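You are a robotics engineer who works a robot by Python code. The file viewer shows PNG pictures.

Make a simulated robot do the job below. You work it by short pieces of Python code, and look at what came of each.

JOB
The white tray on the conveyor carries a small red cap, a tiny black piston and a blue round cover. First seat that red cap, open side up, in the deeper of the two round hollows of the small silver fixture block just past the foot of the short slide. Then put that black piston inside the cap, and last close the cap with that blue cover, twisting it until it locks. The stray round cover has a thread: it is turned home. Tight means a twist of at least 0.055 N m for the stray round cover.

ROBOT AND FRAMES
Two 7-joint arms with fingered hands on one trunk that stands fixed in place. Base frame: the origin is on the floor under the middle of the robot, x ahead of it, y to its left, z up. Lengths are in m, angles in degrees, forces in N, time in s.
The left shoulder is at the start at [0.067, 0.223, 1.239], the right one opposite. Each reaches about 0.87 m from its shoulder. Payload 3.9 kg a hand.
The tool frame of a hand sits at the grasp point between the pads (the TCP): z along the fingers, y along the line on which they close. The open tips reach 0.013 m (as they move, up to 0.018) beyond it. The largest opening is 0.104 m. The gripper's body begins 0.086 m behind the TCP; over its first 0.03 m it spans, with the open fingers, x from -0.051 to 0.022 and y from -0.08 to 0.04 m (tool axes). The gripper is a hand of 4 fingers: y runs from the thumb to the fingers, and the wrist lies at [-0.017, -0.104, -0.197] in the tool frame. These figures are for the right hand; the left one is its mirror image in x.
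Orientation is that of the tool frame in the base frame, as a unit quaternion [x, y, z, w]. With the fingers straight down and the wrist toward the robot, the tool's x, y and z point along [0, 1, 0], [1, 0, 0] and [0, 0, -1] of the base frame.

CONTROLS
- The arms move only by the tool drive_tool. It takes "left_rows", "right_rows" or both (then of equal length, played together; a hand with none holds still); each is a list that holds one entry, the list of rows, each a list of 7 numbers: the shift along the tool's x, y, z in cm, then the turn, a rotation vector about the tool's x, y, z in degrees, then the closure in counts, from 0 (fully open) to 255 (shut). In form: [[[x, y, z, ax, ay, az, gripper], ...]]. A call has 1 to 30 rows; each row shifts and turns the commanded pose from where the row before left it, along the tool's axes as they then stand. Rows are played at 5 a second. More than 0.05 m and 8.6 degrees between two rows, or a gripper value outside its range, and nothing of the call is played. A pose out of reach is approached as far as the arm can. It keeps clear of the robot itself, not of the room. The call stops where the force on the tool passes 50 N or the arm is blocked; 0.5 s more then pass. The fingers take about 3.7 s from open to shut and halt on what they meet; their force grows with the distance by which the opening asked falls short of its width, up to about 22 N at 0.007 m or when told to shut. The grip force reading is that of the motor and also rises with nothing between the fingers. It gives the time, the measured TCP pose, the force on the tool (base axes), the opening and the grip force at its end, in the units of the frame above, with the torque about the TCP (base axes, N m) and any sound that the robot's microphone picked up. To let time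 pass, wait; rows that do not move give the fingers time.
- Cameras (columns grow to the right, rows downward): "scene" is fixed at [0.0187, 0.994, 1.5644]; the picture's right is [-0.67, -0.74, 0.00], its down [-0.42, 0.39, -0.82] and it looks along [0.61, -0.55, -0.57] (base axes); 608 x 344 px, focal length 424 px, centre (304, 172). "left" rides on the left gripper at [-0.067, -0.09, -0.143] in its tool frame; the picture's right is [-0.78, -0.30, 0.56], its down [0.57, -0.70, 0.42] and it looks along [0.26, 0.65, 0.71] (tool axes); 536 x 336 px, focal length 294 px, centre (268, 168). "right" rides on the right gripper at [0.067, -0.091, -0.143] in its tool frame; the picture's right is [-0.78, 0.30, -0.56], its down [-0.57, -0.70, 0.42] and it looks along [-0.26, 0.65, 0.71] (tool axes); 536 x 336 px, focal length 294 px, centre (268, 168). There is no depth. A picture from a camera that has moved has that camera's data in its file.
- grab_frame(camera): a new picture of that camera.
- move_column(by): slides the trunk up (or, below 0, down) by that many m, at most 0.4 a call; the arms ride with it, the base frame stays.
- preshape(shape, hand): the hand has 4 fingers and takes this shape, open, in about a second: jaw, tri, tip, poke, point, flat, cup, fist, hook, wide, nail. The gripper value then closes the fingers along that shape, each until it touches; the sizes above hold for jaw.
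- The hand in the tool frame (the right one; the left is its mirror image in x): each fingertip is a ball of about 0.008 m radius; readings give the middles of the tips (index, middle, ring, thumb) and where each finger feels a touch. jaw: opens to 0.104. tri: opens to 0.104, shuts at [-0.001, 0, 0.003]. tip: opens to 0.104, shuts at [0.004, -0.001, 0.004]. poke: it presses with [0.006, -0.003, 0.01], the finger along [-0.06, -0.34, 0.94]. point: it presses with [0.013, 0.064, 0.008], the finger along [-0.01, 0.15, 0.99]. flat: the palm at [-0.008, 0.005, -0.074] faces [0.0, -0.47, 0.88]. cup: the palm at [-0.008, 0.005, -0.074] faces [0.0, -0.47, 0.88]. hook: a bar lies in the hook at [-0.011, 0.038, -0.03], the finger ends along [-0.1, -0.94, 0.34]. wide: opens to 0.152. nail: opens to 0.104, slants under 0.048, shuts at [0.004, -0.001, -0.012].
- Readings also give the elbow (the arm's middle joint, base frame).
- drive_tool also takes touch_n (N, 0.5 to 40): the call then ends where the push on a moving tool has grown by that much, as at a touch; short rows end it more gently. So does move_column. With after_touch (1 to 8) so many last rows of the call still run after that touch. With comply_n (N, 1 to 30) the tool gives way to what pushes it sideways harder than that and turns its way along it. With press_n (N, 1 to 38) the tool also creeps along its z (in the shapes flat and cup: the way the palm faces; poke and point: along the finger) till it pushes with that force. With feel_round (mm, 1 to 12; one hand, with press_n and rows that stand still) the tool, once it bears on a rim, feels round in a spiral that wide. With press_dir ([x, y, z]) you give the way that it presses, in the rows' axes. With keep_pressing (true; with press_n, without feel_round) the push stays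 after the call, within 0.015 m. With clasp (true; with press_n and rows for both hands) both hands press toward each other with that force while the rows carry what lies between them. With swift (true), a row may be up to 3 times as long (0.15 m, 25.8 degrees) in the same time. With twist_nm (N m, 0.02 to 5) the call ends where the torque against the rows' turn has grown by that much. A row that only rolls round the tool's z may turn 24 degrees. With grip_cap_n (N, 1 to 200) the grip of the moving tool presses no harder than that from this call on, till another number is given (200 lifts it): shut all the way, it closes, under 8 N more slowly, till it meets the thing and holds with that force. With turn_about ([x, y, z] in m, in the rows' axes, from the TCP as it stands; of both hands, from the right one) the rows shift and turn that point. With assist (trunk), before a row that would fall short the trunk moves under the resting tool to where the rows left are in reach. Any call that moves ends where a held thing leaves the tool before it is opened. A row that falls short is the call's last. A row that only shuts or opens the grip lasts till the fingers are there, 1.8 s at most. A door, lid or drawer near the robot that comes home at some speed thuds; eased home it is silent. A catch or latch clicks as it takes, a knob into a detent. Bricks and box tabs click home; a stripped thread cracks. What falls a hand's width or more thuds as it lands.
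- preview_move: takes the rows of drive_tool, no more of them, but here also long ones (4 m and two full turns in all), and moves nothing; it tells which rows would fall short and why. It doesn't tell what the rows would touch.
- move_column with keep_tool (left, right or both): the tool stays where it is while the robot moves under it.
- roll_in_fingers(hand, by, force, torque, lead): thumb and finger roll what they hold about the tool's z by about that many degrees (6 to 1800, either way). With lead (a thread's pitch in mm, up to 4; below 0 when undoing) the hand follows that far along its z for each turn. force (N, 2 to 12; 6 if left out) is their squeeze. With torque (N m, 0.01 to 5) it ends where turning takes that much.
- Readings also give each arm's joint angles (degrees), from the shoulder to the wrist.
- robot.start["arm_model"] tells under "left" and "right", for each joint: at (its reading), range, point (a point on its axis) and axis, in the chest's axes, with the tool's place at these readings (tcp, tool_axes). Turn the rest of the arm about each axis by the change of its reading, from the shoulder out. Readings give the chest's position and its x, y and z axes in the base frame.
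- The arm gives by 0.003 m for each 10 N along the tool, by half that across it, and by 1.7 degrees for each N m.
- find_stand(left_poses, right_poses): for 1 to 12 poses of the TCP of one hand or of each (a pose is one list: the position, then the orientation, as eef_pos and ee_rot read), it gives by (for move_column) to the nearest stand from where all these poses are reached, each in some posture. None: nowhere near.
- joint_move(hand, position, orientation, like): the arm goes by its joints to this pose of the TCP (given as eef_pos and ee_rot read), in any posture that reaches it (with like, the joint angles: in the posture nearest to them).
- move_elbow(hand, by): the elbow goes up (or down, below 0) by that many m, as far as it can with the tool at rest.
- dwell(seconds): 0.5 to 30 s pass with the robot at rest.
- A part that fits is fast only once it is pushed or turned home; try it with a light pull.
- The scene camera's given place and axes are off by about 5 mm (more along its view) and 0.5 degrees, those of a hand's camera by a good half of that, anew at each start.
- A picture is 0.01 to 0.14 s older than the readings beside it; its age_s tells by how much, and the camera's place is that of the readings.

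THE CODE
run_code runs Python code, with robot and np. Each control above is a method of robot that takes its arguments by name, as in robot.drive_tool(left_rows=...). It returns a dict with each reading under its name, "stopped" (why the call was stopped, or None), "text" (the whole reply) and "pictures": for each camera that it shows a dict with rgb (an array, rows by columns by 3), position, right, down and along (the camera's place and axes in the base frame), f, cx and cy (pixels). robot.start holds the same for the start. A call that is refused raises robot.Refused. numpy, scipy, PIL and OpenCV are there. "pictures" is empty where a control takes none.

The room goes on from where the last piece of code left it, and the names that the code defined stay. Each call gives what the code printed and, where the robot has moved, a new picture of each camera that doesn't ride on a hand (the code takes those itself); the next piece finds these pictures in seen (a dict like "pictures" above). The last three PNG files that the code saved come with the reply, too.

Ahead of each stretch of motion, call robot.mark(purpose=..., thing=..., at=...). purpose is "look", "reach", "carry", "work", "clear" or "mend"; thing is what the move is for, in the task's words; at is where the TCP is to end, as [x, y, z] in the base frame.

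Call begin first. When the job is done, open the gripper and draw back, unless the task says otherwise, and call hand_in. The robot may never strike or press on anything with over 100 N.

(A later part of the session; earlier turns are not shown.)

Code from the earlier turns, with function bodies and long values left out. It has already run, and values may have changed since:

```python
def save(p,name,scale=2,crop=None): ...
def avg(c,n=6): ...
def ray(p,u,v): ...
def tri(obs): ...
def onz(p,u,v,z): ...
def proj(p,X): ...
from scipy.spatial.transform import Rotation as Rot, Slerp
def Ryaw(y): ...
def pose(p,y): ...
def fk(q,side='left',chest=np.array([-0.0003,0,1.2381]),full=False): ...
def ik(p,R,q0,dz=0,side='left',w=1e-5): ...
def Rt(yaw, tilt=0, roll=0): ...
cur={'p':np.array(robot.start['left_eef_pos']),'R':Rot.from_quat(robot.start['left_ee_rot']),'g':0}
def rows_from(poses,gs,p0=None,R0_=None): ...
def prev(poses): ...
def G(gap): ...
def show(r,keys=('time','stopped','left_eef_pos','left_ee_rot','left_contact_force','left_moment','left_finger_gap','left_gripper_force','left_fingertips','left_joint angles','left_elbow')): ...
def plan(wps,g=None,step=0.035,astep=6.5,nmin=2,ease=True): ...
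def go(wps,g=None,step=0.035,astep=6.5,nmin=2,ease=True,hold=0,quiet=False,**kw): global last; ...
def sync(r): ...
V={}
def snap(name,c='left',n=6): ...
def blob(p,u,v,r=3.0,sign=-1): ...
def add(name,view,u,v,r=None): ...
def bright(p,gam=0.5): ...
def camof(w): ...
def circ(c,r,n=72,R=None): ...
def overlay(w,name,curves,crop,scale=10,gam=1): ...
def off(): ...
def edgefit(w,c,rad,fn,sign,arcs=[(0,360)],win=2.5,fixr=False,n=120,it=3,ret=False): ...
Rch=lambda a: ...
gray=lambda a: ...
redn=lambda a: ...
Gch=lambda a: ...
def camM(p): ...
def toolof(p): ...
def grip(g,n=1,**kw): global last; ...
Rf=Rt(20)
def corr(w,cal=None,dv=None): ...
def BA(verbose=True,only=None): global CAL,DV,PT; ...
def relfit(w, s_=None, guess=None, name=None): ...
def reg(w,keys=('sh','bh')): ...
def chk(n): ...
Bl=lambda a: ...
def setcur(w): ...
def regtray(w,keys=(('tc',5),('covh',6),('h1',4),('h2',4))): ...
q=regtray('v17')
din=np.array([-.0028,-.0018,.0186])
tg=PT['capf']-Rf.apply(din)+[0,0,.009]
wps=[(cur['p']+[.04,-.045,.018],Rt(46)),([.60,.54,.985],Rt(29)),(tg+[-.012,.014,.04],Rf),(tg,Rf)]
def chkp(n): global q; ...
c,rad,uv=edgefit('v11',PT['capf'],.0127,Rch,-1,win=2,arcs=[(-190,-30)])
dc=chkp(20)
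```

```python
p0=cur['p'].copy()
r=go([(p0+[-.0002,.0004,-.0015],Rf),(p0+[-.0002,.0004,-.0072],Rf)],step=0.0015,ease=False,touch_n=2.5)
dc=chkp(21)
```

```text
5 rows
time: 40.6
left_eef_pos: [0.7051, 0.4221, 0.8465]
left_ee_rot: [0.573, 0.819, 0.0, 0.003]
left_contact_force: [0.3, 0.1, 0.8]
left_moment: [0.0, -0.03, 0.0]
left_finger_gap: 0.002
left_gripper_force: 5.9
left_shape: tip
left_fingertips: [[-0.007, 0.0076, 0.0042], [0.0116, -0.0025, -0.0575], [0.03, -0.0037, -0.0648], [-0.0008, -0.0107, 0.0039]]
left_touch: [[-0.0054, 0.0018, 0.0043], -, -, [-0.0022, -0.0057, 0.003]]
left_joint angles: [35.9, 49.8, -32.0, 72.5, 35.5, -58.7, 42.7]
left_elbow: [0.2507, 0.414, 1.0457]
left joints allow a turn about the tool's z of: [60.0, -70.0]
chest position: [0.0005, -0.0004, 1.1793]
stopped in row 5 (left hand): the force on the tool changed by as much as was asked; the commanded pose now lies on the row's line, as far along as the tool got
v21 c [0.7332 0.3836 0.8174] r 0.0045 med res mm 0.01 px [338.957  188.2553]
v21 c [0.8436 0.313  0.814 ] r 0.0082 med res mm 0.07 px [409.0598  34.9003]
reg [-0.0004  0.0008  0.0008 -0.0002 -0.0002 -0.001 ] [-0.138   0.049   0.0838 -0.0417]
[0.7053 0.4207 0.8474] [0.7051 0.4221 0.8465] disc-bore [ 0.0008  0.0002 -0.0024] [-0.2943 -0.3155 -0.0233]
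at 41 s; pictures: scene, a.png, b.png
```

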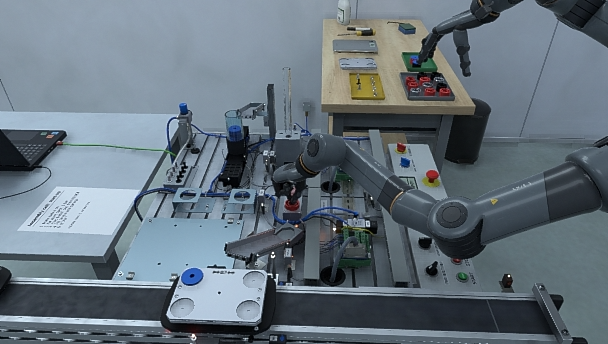

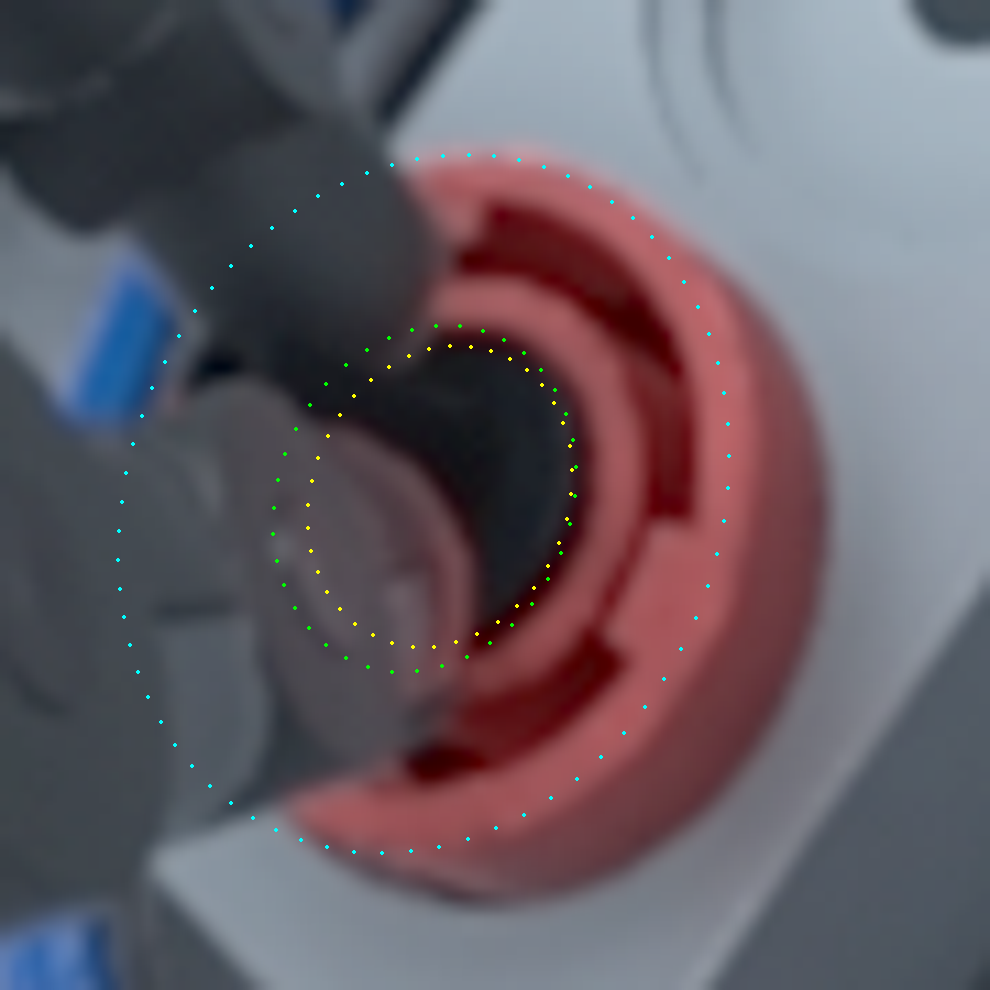

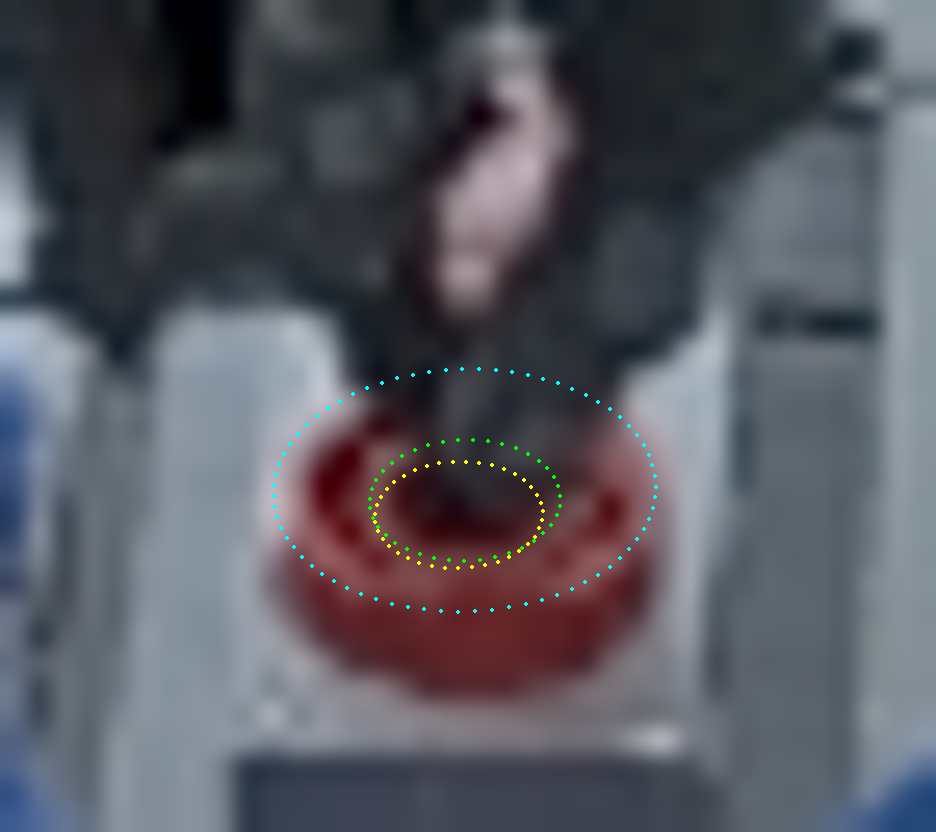

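```python
for w in ['v11','v18','v19','v20','v21']:
    c,rad,uv=edgefit(w,PT['capf'],.0128,Rch,-1,win=3,arcs=[(-190,-30)],fixr=True)
    c,rad,uv=edgefit(w,PT['capf']+[0,0,.0015],.0168,Rch,1,win=3,arcs=[(-190,-140),(-100,-20)],fixr=True)
for w in ['s11','s19','s20','s21']:
    c,rad,uv=edgefit(w,PT['capf']+[0,0,.0015],.0168,Rch,1,win=1.3,arcs=[(20,250)])
save(bright(V['v20'],.4),'a.png',16,(260,200,325,262));save(bright(V['v21'],.4),'b.png',16,(260,200,325,262));save(bright(V['v17'],.4),'c.png',16,(260,200,325,262))
```

```text
v11 c [0.7042 0.4175 0.8311] r 0.0128 med res mm 0.08 px [299.392  236.5911]
v11 c [0.704  0.417  0.8326] r 0.0168 med res mm 0.06 px [298.9594 236.1471]
v18 c [0.7041 0.4175 0.8311] r 0.0128 med res mm 0.08 px [295.555  242.3663]
v18 c [0.7039 0.417  0.8326] r 0.0168 med res mm 0.07 px [295.1831 241.9867]
v19 c [0.7038 0.4175 0.8311] r 0.0128 med res mm 0.08 px [290.8906 233.5735]
v19 c [0.7037 0.4171 0.8326] r 0.0168 med res mm 0.07 px [290.3119 232.8509]
v20 c [0.7042 0.4174 0.8311] r 0.0128 med res mm 0.25 px [289.7408 235.5001]
v20 c [0.704  0.417  0.8326] r 0.0168 med res mm 0.06 px [289.1753 235.1281]
v21 c [0.7043 0.416  0.8311] r 0.0128 med res mm 0.19 px [289.7738 234.1212]
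v21 c [0.7039 0.4156 0.8326] r 0.0168 med res mm 0.07 px [289.1993 233.9031]
s11 c [0.7045 0.4173 0.8326] r 0.0168 med res mm 2.29 px [291.6905 202.7159]
s19 c [0.7045 0.417  0.8326] r 0.0167 med res mm 2.68 px [291.7655 202.689 ]
s20 c [0.7047 0.4166 0.8326] r 0.0169 med res mm 2.41 px [291.8386 202.5702]
s21 c [0.705  0.4154 0.8326] r 0.0170 med res mm 0.54 px [292.0905 202.3502]
at 41 s; pictures: a.png, b.png, c.png
```

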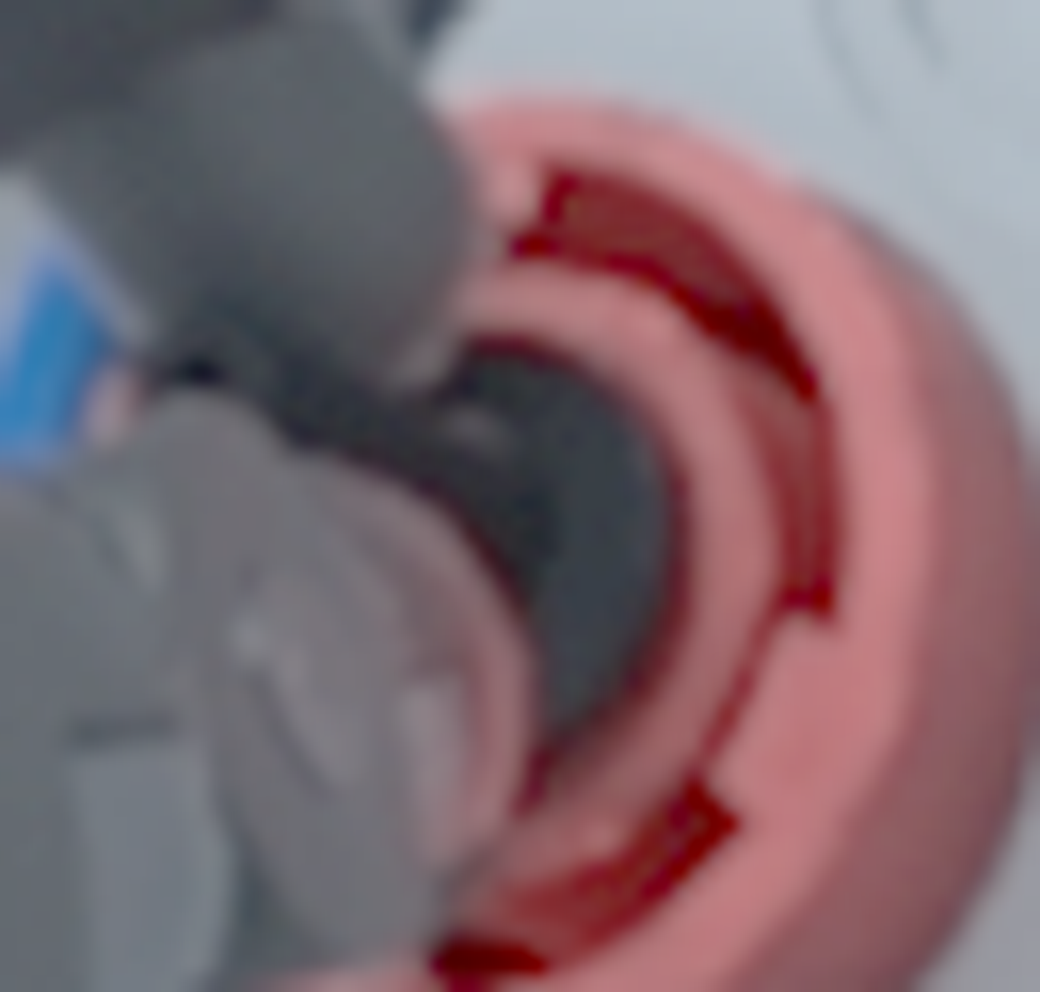

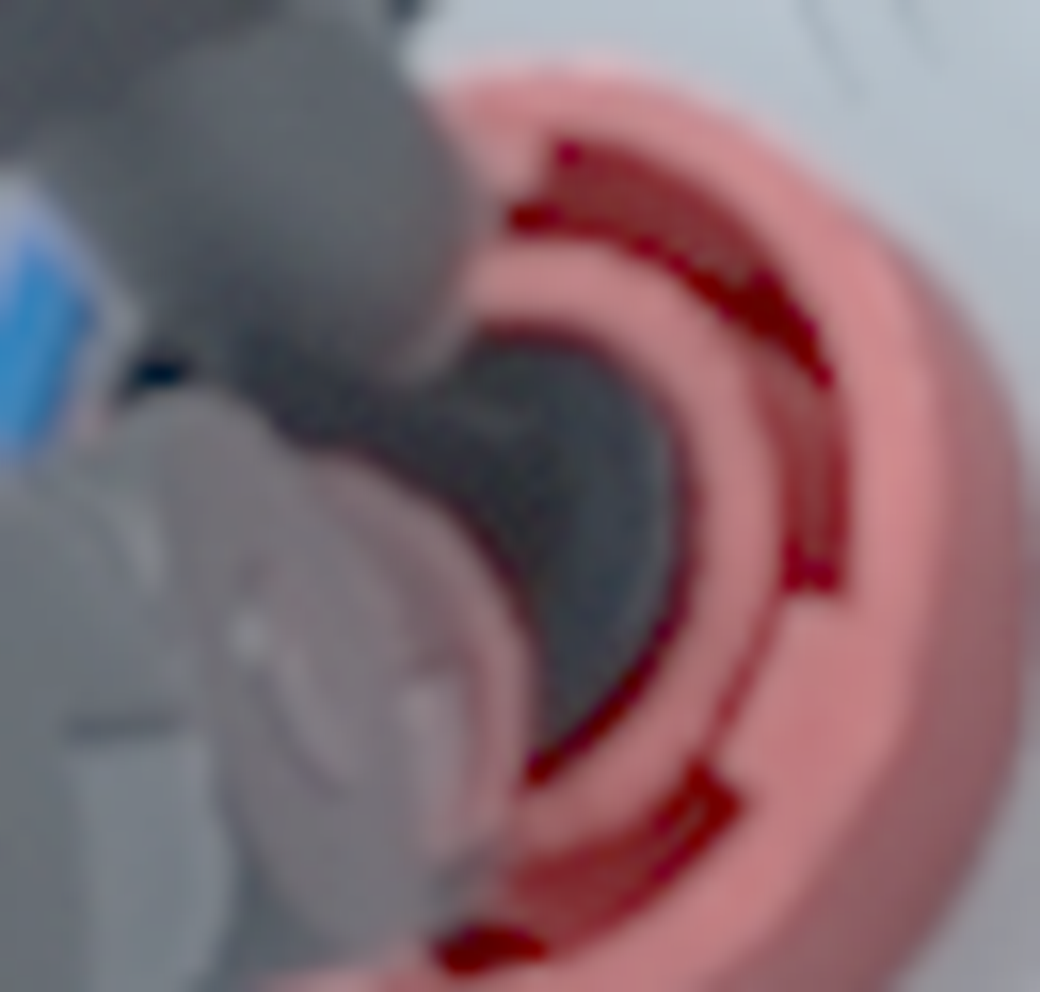

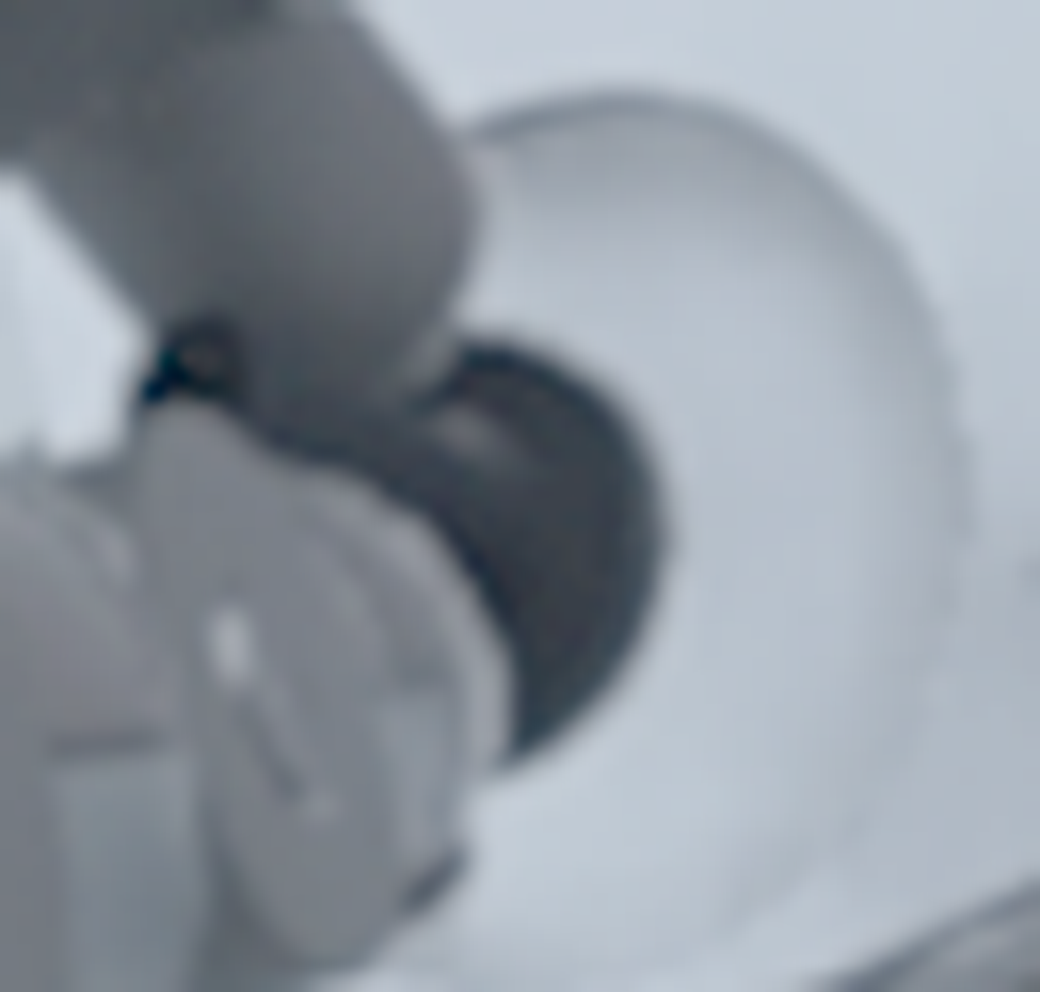

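```python
cur['R']=Rf
r=go([(cur['p']+[-.0008,.0012,.0005],Rf)],step=0.002)
dc=chkp(22)
c,rad,uv=edgefit('v22',PT['capf']+[0,0,.0015],.0168,Rch,1,win=3,arcs=[(-190,-140),(-100,-20)],fixr=True)
save(bright(V['v22'],.4),'c.png',16,(260,200,325,262))
```

```text
2 rows
time: 41.3
left_eef_pos: [0.7053, 0.4225, 0.8478]
left_ee_rot: [0.573, 0.819, 0.0, 0.003]
left_contact_force: [-1.0, 0.8, 0.9]
left_moment: [0.01, 0.01, -0.02]
left_finger_gap: 0.002
left_gripper_force: 5.8
left_shape: tip
left_fingertips: [[-0.007, 0.0076, 0.0042], [0.0116, -0.0025, -0.0575], [0.03, -0.0037, -0.0648], [-0.0008, -0.0107, 0.0039]]
left_touch: [[-0.006, 0.002, 0.0043], -, -, [-0.0026, -0.0051, 0.0028]]
left_joint angles: [35.6, 50.0, -31.9, 73.0, 35.5, -58.8, 42.9]
left_elbow: [0.2506, 0.4139, 1.0434]
left joints allow a turn about the tool's z of: [60.0, -70.0]
chest position: [0.0006, -0.0004, 1.1793]
v22 c [0.733  0.3843 0.8174] r 0.0045 med res mm 0.05 px [339.1429 186.2522]
v22 c [0.8438 0.3132 0.814 ] r 0.0082 med res mm 0.07 px [408.9702  33.6838]
reg [ 0.0002  0.0003  0.0001  0.0001  0.0001 -0.    ] [-0.0297 -0.0176  0.012   0.0138]
[0.7037 0.421  0.8478] [0.7043 0.4233 0.847 ] disc-bore [-0.0009  0.0005 -0.0019] [-0.1629 -0.3551 -0.0153]
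v22 c [0.7029 0.4159 0.8326] r 0.0168 med res mm 0.12 px [289.4885 233.163 ]
at 41 s; pictures: scene, a.png, b.png, c.png
```

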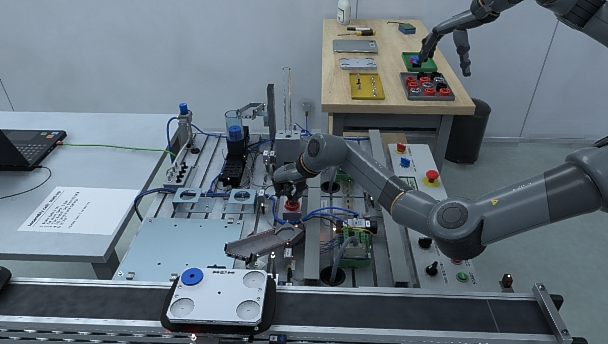

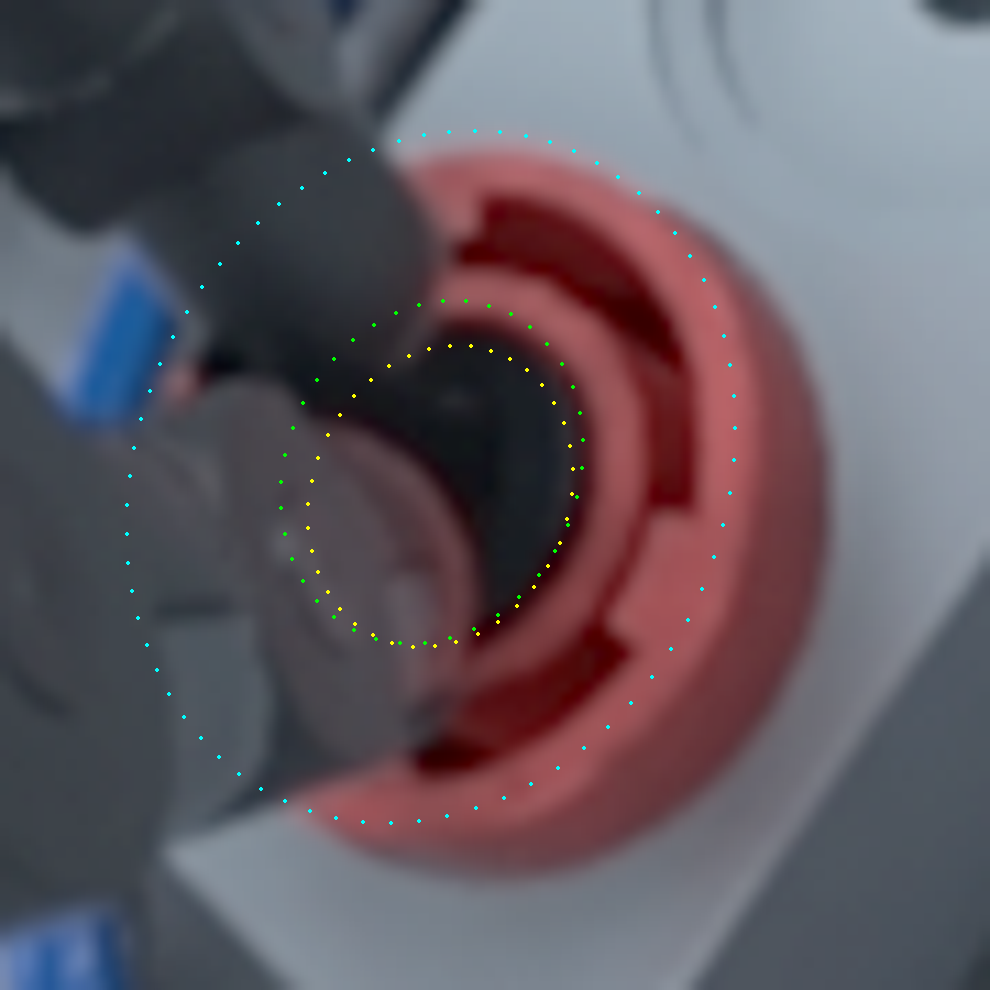

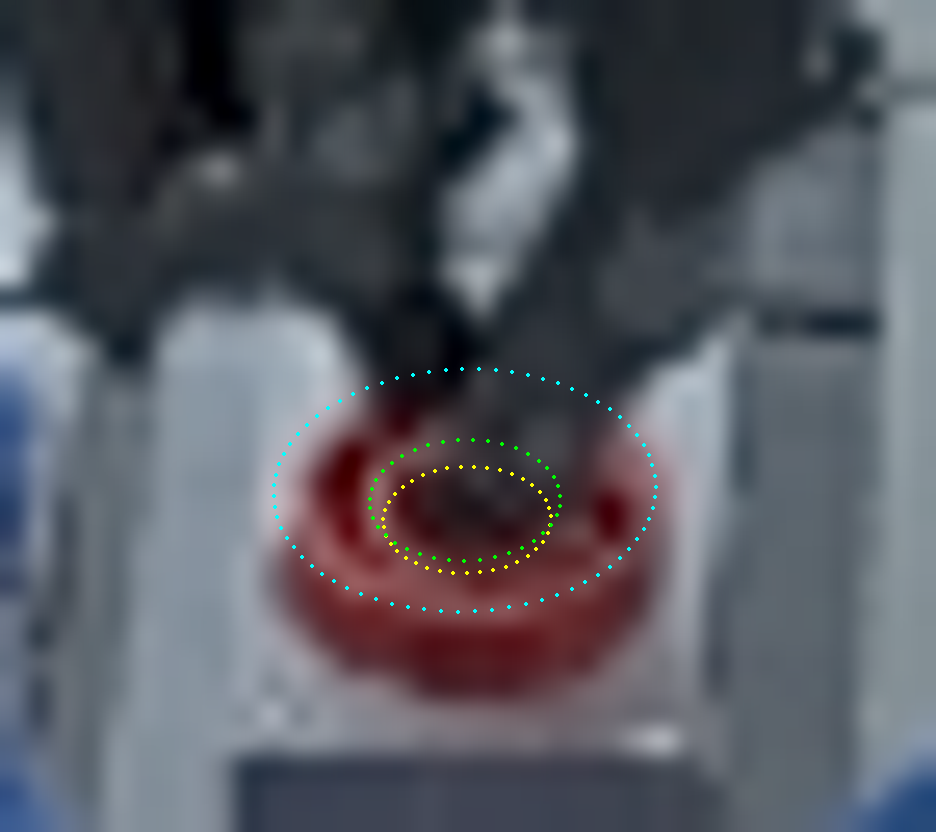

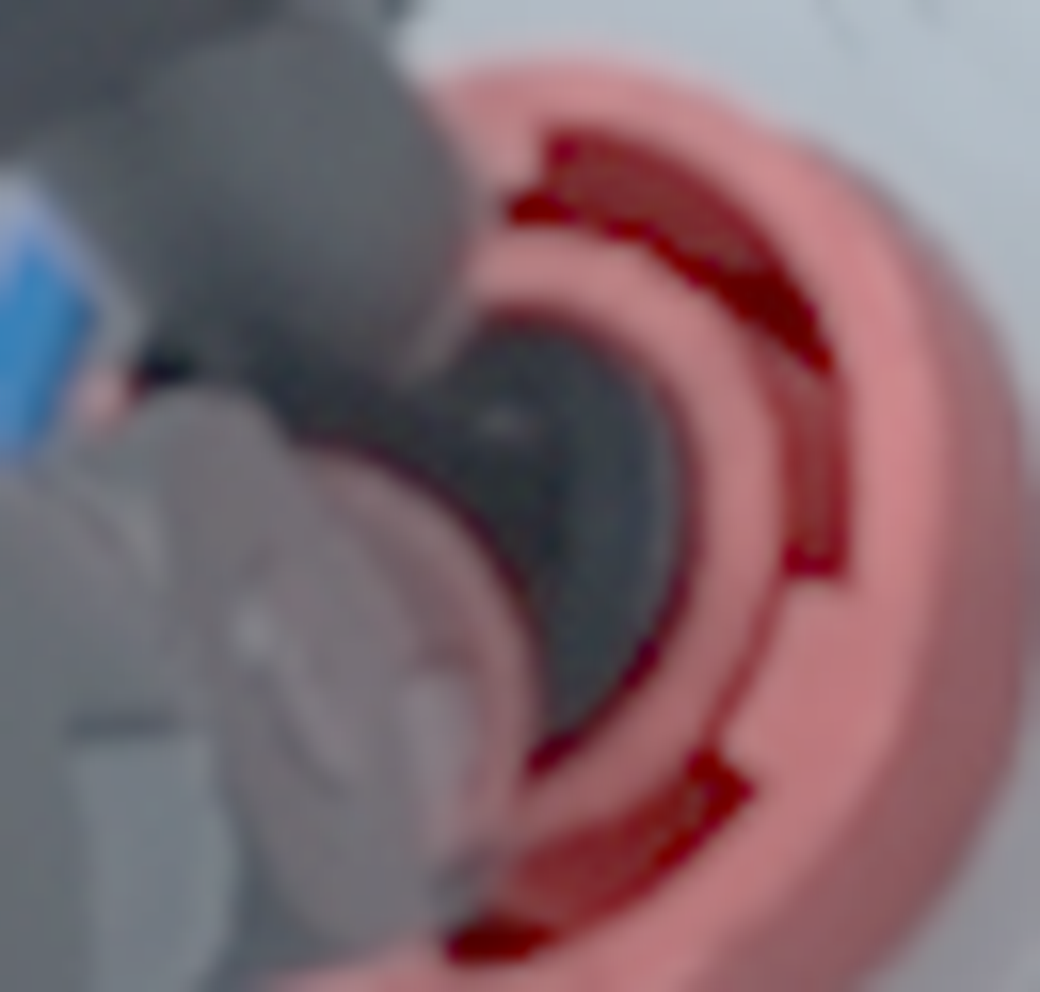

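```python
robot.mark(purpose='mend',thing='black piston',at=[0.704,0.422,0.844])
p0=cur['p'].copy()
r=go([(p0+[0,.0002,.0013],Rf),(p0+[0,.0011,.0016],Rf)],step=0.0015,ease=False)
dc=chkp(23)
c,rad,uv=edgefit('v23',PT['capf']+[-.001,-.001,.0015],.0168,Rch,1,win=3,arcs=[(-190,-140),(-100,-20)],fixr=True)
save(bright(V['v23'],.4),'c.png',16,(260,200,325,262))
rr=snap('r23','right');save(bright(rr,.6),'a.png',12,(0,55,70,120))
```

```text
2 rows
time: 42.0
left_eef_pos: [0.7038, 0.4245, 0.8491]
left_ee_rot: [0.573, 0.819, 0.0, 0.002]
left_contact_force: [-0.1, -0.3, 0.2]
left_moment: [-0.02, 0.01, -0.01]
left_finger_gap: 0.0018
left_gripper_force: 6.4
left_shape: tip
left_fingertips: [[-0.007, 0.0076, 0.0042], [0.0116, -0.0025, -0.0575], [0.03, -0.0037, -0.0648], [-0.0008, -0.0107, 0.0039]]
left_touch: [[-0.0046, 0.0019, 0.0036], -, -, [-0.0015, -0.0048, 0.0034]]
left_joint angles: [35.6, 50.2, -31.7, 73.0, 35.8, -58.9, 42.6]
left_elbow: [0.2492, 0.4183, 1.0436]
left joints allow a turn about the tool's z of: [60.0, -70.0]
chest position: [0.0007, -0.0003, 1.1793]
v23 c [0.7327 0.3836 0.8174] r 0.0045 med res mm 0.01 px [343.3811 186.2067]
v23 c [0.8433 0.3126 0.814 ] r 0.0082 med res mm 0.07 px [412.637   33.7099]
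reg [ 0.0002  0.0009  0.0005  0.     -0.0002  0.0002] [-0.0657  0.0006  0.0043 -0.0076]
[0.7038 0.4233 0.8494] [0.7043 0.4244 0.8486] disc-bore [-0.0008  0.0029 -0.0003] [-0.1989 -0.3438 -0.0017]
v23 c [0.7028 0.4173 0.8326] r 0.0168 med res mm 0.12 px [292.0027 233.7676]
at 42 s; pictures: scene, b.png, c.png, a.png
```

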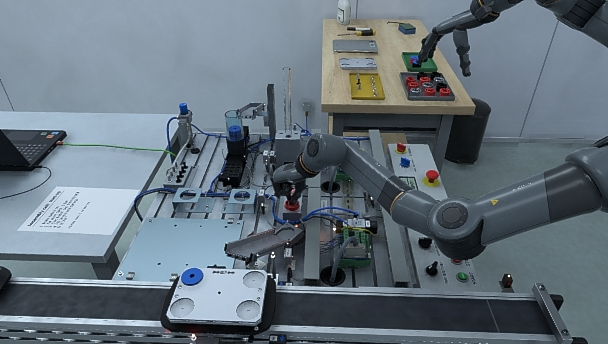

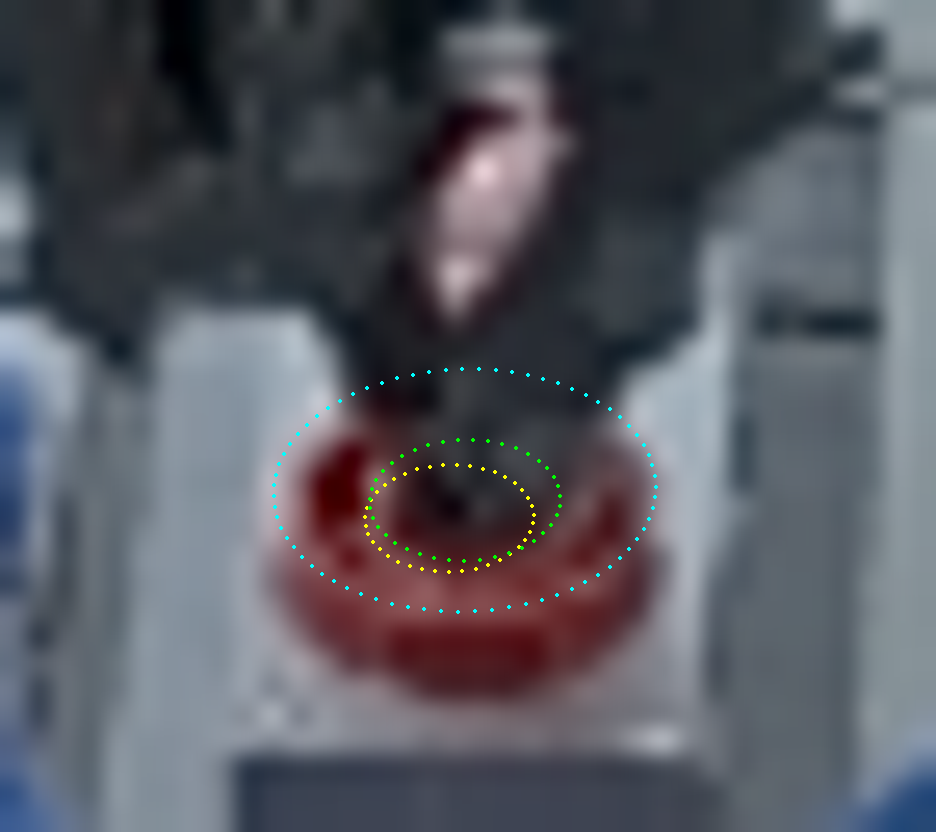

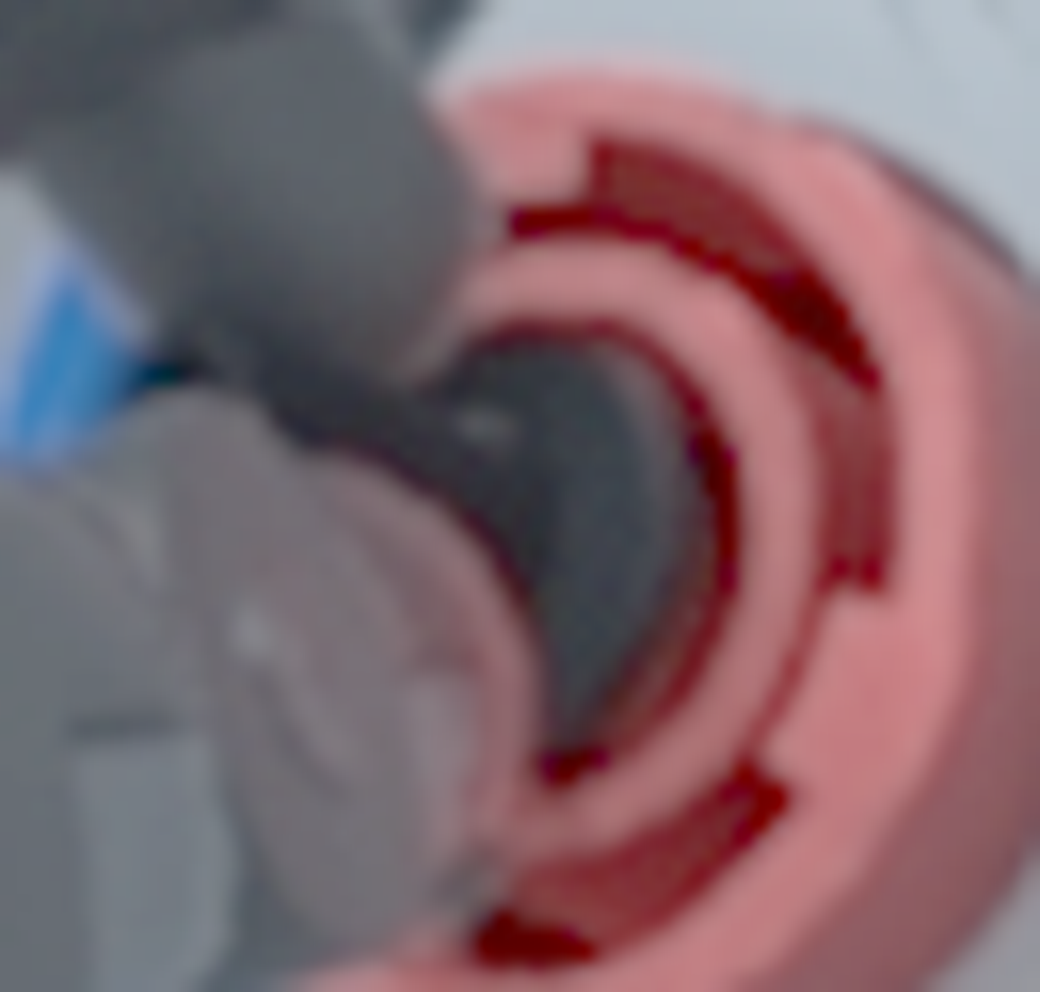

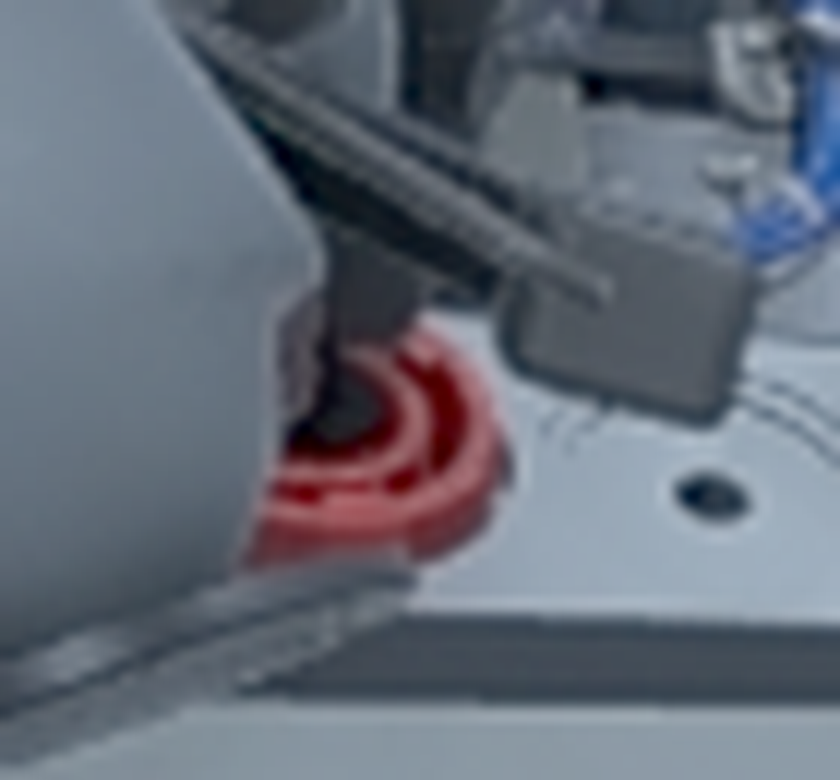

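```python
p0=cur['p'].copy()
r=go([(p0+[0,0,-.0045],Rf)],step=0.0012,ease=False,touch_n=2.5)
dc=chkp(24)
c,rad,uv=edgefit('v24',PT['capf']+[-.001,0,.0015],.0168,Rch,1,win=3,arcs=[(-190,-140),(-100,-20)],fixr=True)
save(bright(V['v24'],.4),'c.png',16,(260,200,325,262))
rr=snap('r24','right');save(bright(rr,.6),'a.png',12,(0,55,70,120))
```

```text
4 rows
time: 43.1
left_eef_pos: [0.7054, 0.4249, 0.8454]
left_ee_rot: [0.573, 0.819, 0.0, 0.002]
left_contact_force: [-0.2, 0.3, -0.9]
left_moment: [0.0, -0.03, 0.02]
left_finger_gap: 0.0018
left_gripper_force: 6.2
left_shape: tip
left_fingertips: [[-0.007, 0.0076, 0.0042], [0.0116, -0.0025, -0.0575], [0.03, -0.0037, -0.0648], [-0.0008, -0.0107, 0.0039]]
left_touch: [[-0.0045, 0.0018, 0.0035], -, -, [-0.0024, -0.0054, 0.0032]]
left_joint angles: [35.5, 50.0, -31.8, 72.6, 35.5, -58.4, 42.6]
left_elbow: [0.2493, 0.4151, 1.0407]
left joints allow a turn about the tool's z of: [60.0, -70.0]
chest position: [0.0008, -0.0003, 1.1793]
v24 c [0.7324 0.3831 0.8174] r 0.0045 med res mm 0.02 px [340.9254 183.3304]
v24 c [0.8433 0.3115 0.814 ] r 0.0082 med res mm 0.06 px [411.4466  29.0496]
reg [ 0.0008  0.0016 -0.0001  0.0005  0.0002  0.0017] [ 0.01   -0.0687 -0.0996  0.0695]
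[0.7033 0.4232 0.8456] [0.7043 0.4244 0.8441] disc-bore [-0.0014  0.0028 -0.0041] [-0.1449 -0.233  -0.0332]
v24 c [0.7027 0.4179 0.8326] r 0.0168 med res mm 0.13 px [287.9956 231.681 ]
at 43 s; pictures: scene, b.png, c.png, a.png
```

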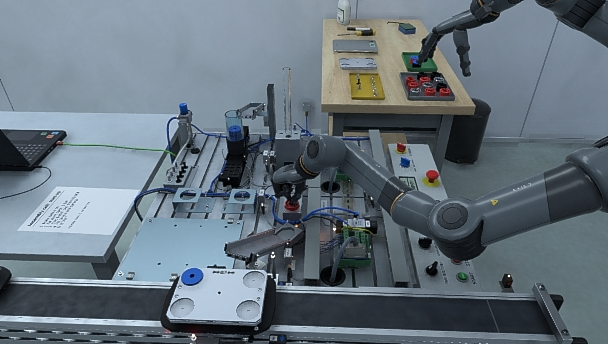

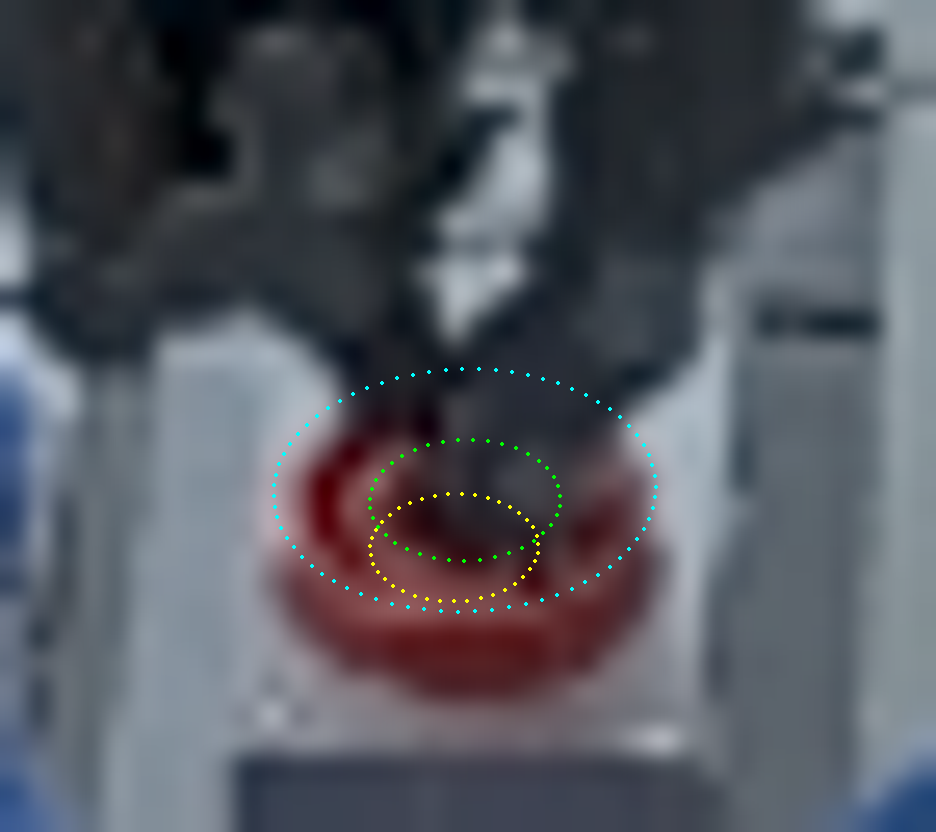

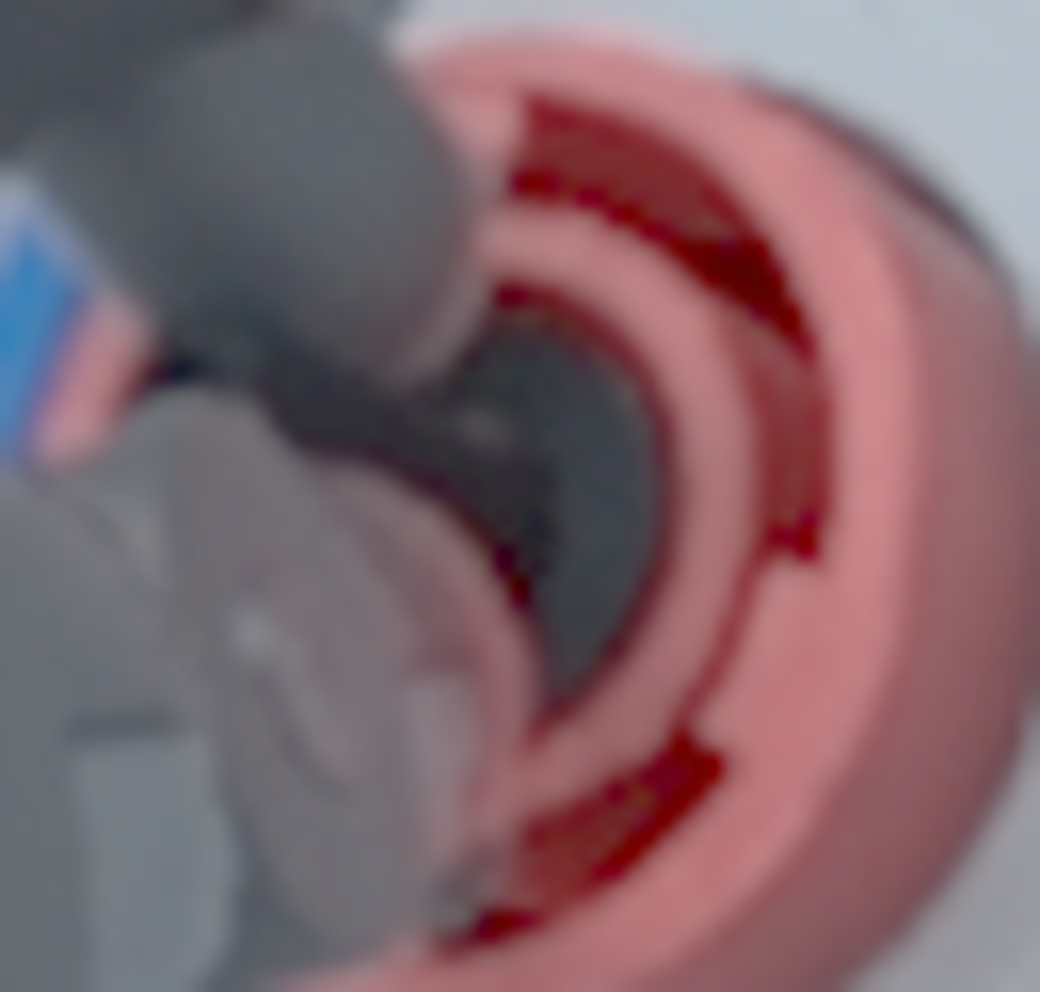

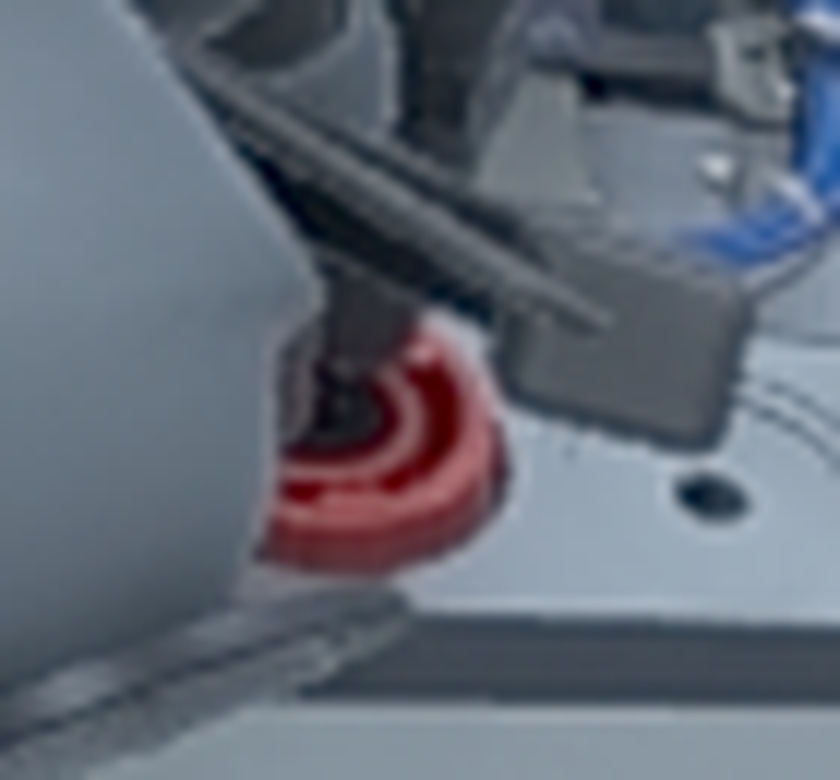

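```python
robot.mark(purpose='carry',thing='black piston',at=[0.7035,0.4225,0.843])
p0=cur['p'].copy()
r=go([(p0+[0,-.0006,-.0028],Rf)],step=0.001,ease=False,touch_n=2.5)
dc=chkp(25)
c,rad,uv=edgefit('v25',PT['capf']+[-.001,0,.0015],.0168,Rch,1,win=3,arcs=[(-190,-140),(-100,-20)],fixr=True)
save(bright(V['v25'],.4),'c.png',16,(260,200,325,262))
```

```text
3 rows
time: 43.9
left_eef_pos: [0.7047, 0.424, 0.842]
left_ee_rot: [0.573, 0.819, 0.0, 0.002]
left_contact_force: [0.5, -0.4, 0.2]
left_moment: [0.0, -0.02, -0.01]
left_finger_gap: 0.0018
left_gripper_force: 5.9
left_shape: tip
left_fingertips: [[-0.007, 0.0076, 0.0042], [0.0116, -0.0025, -0.0575], [0.03, -0.0037, -0.0648], [-0.0008, -0.0107, 0.0039]]
left_touch: [[-0.0066, 0.0019, 0.0047], -, -, [-0.0021, -0.0051, 0.003]]
left_joint angles: [35.3, 49.8, -31.9, 72.5, 35.3, -58.2, 42.8]
left_elbow: [0.244, 0.4158, 1.0416]
left joints allow a turn about the tool's z of: [60.0, -70.0]
chest position: [0.0006, -0.0004, 1.1793]
v25 c [0.7329 0.3855 0.8174] r 0.0044 med res mm 0.05 px [338.7449 181.7915]
v25 c [0.8427 0.315  0.814 ] r 0.0081 med res mm 0.07 px [409.8509  27.0246]
reg [-0.0003 -0.0011  0.0011 -0.0011 -0.0012 -0.0011] [-0.0298  0.0966  0.0566 -0.148 ]
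[0.7034 0.4229 0.8425] [0.7043 0.4238 0.8413] disc-bore [-0.0011  0.0024 -0.0072] [-0.3116 -0.3062  0.0491]
v25 c [0.7029 0.4177 0.8326] r 0.0168 med res mm 0.09 px [285.2747 230.3336]
at 44 s; pictures: scene, a.png, b.png, c.png
```

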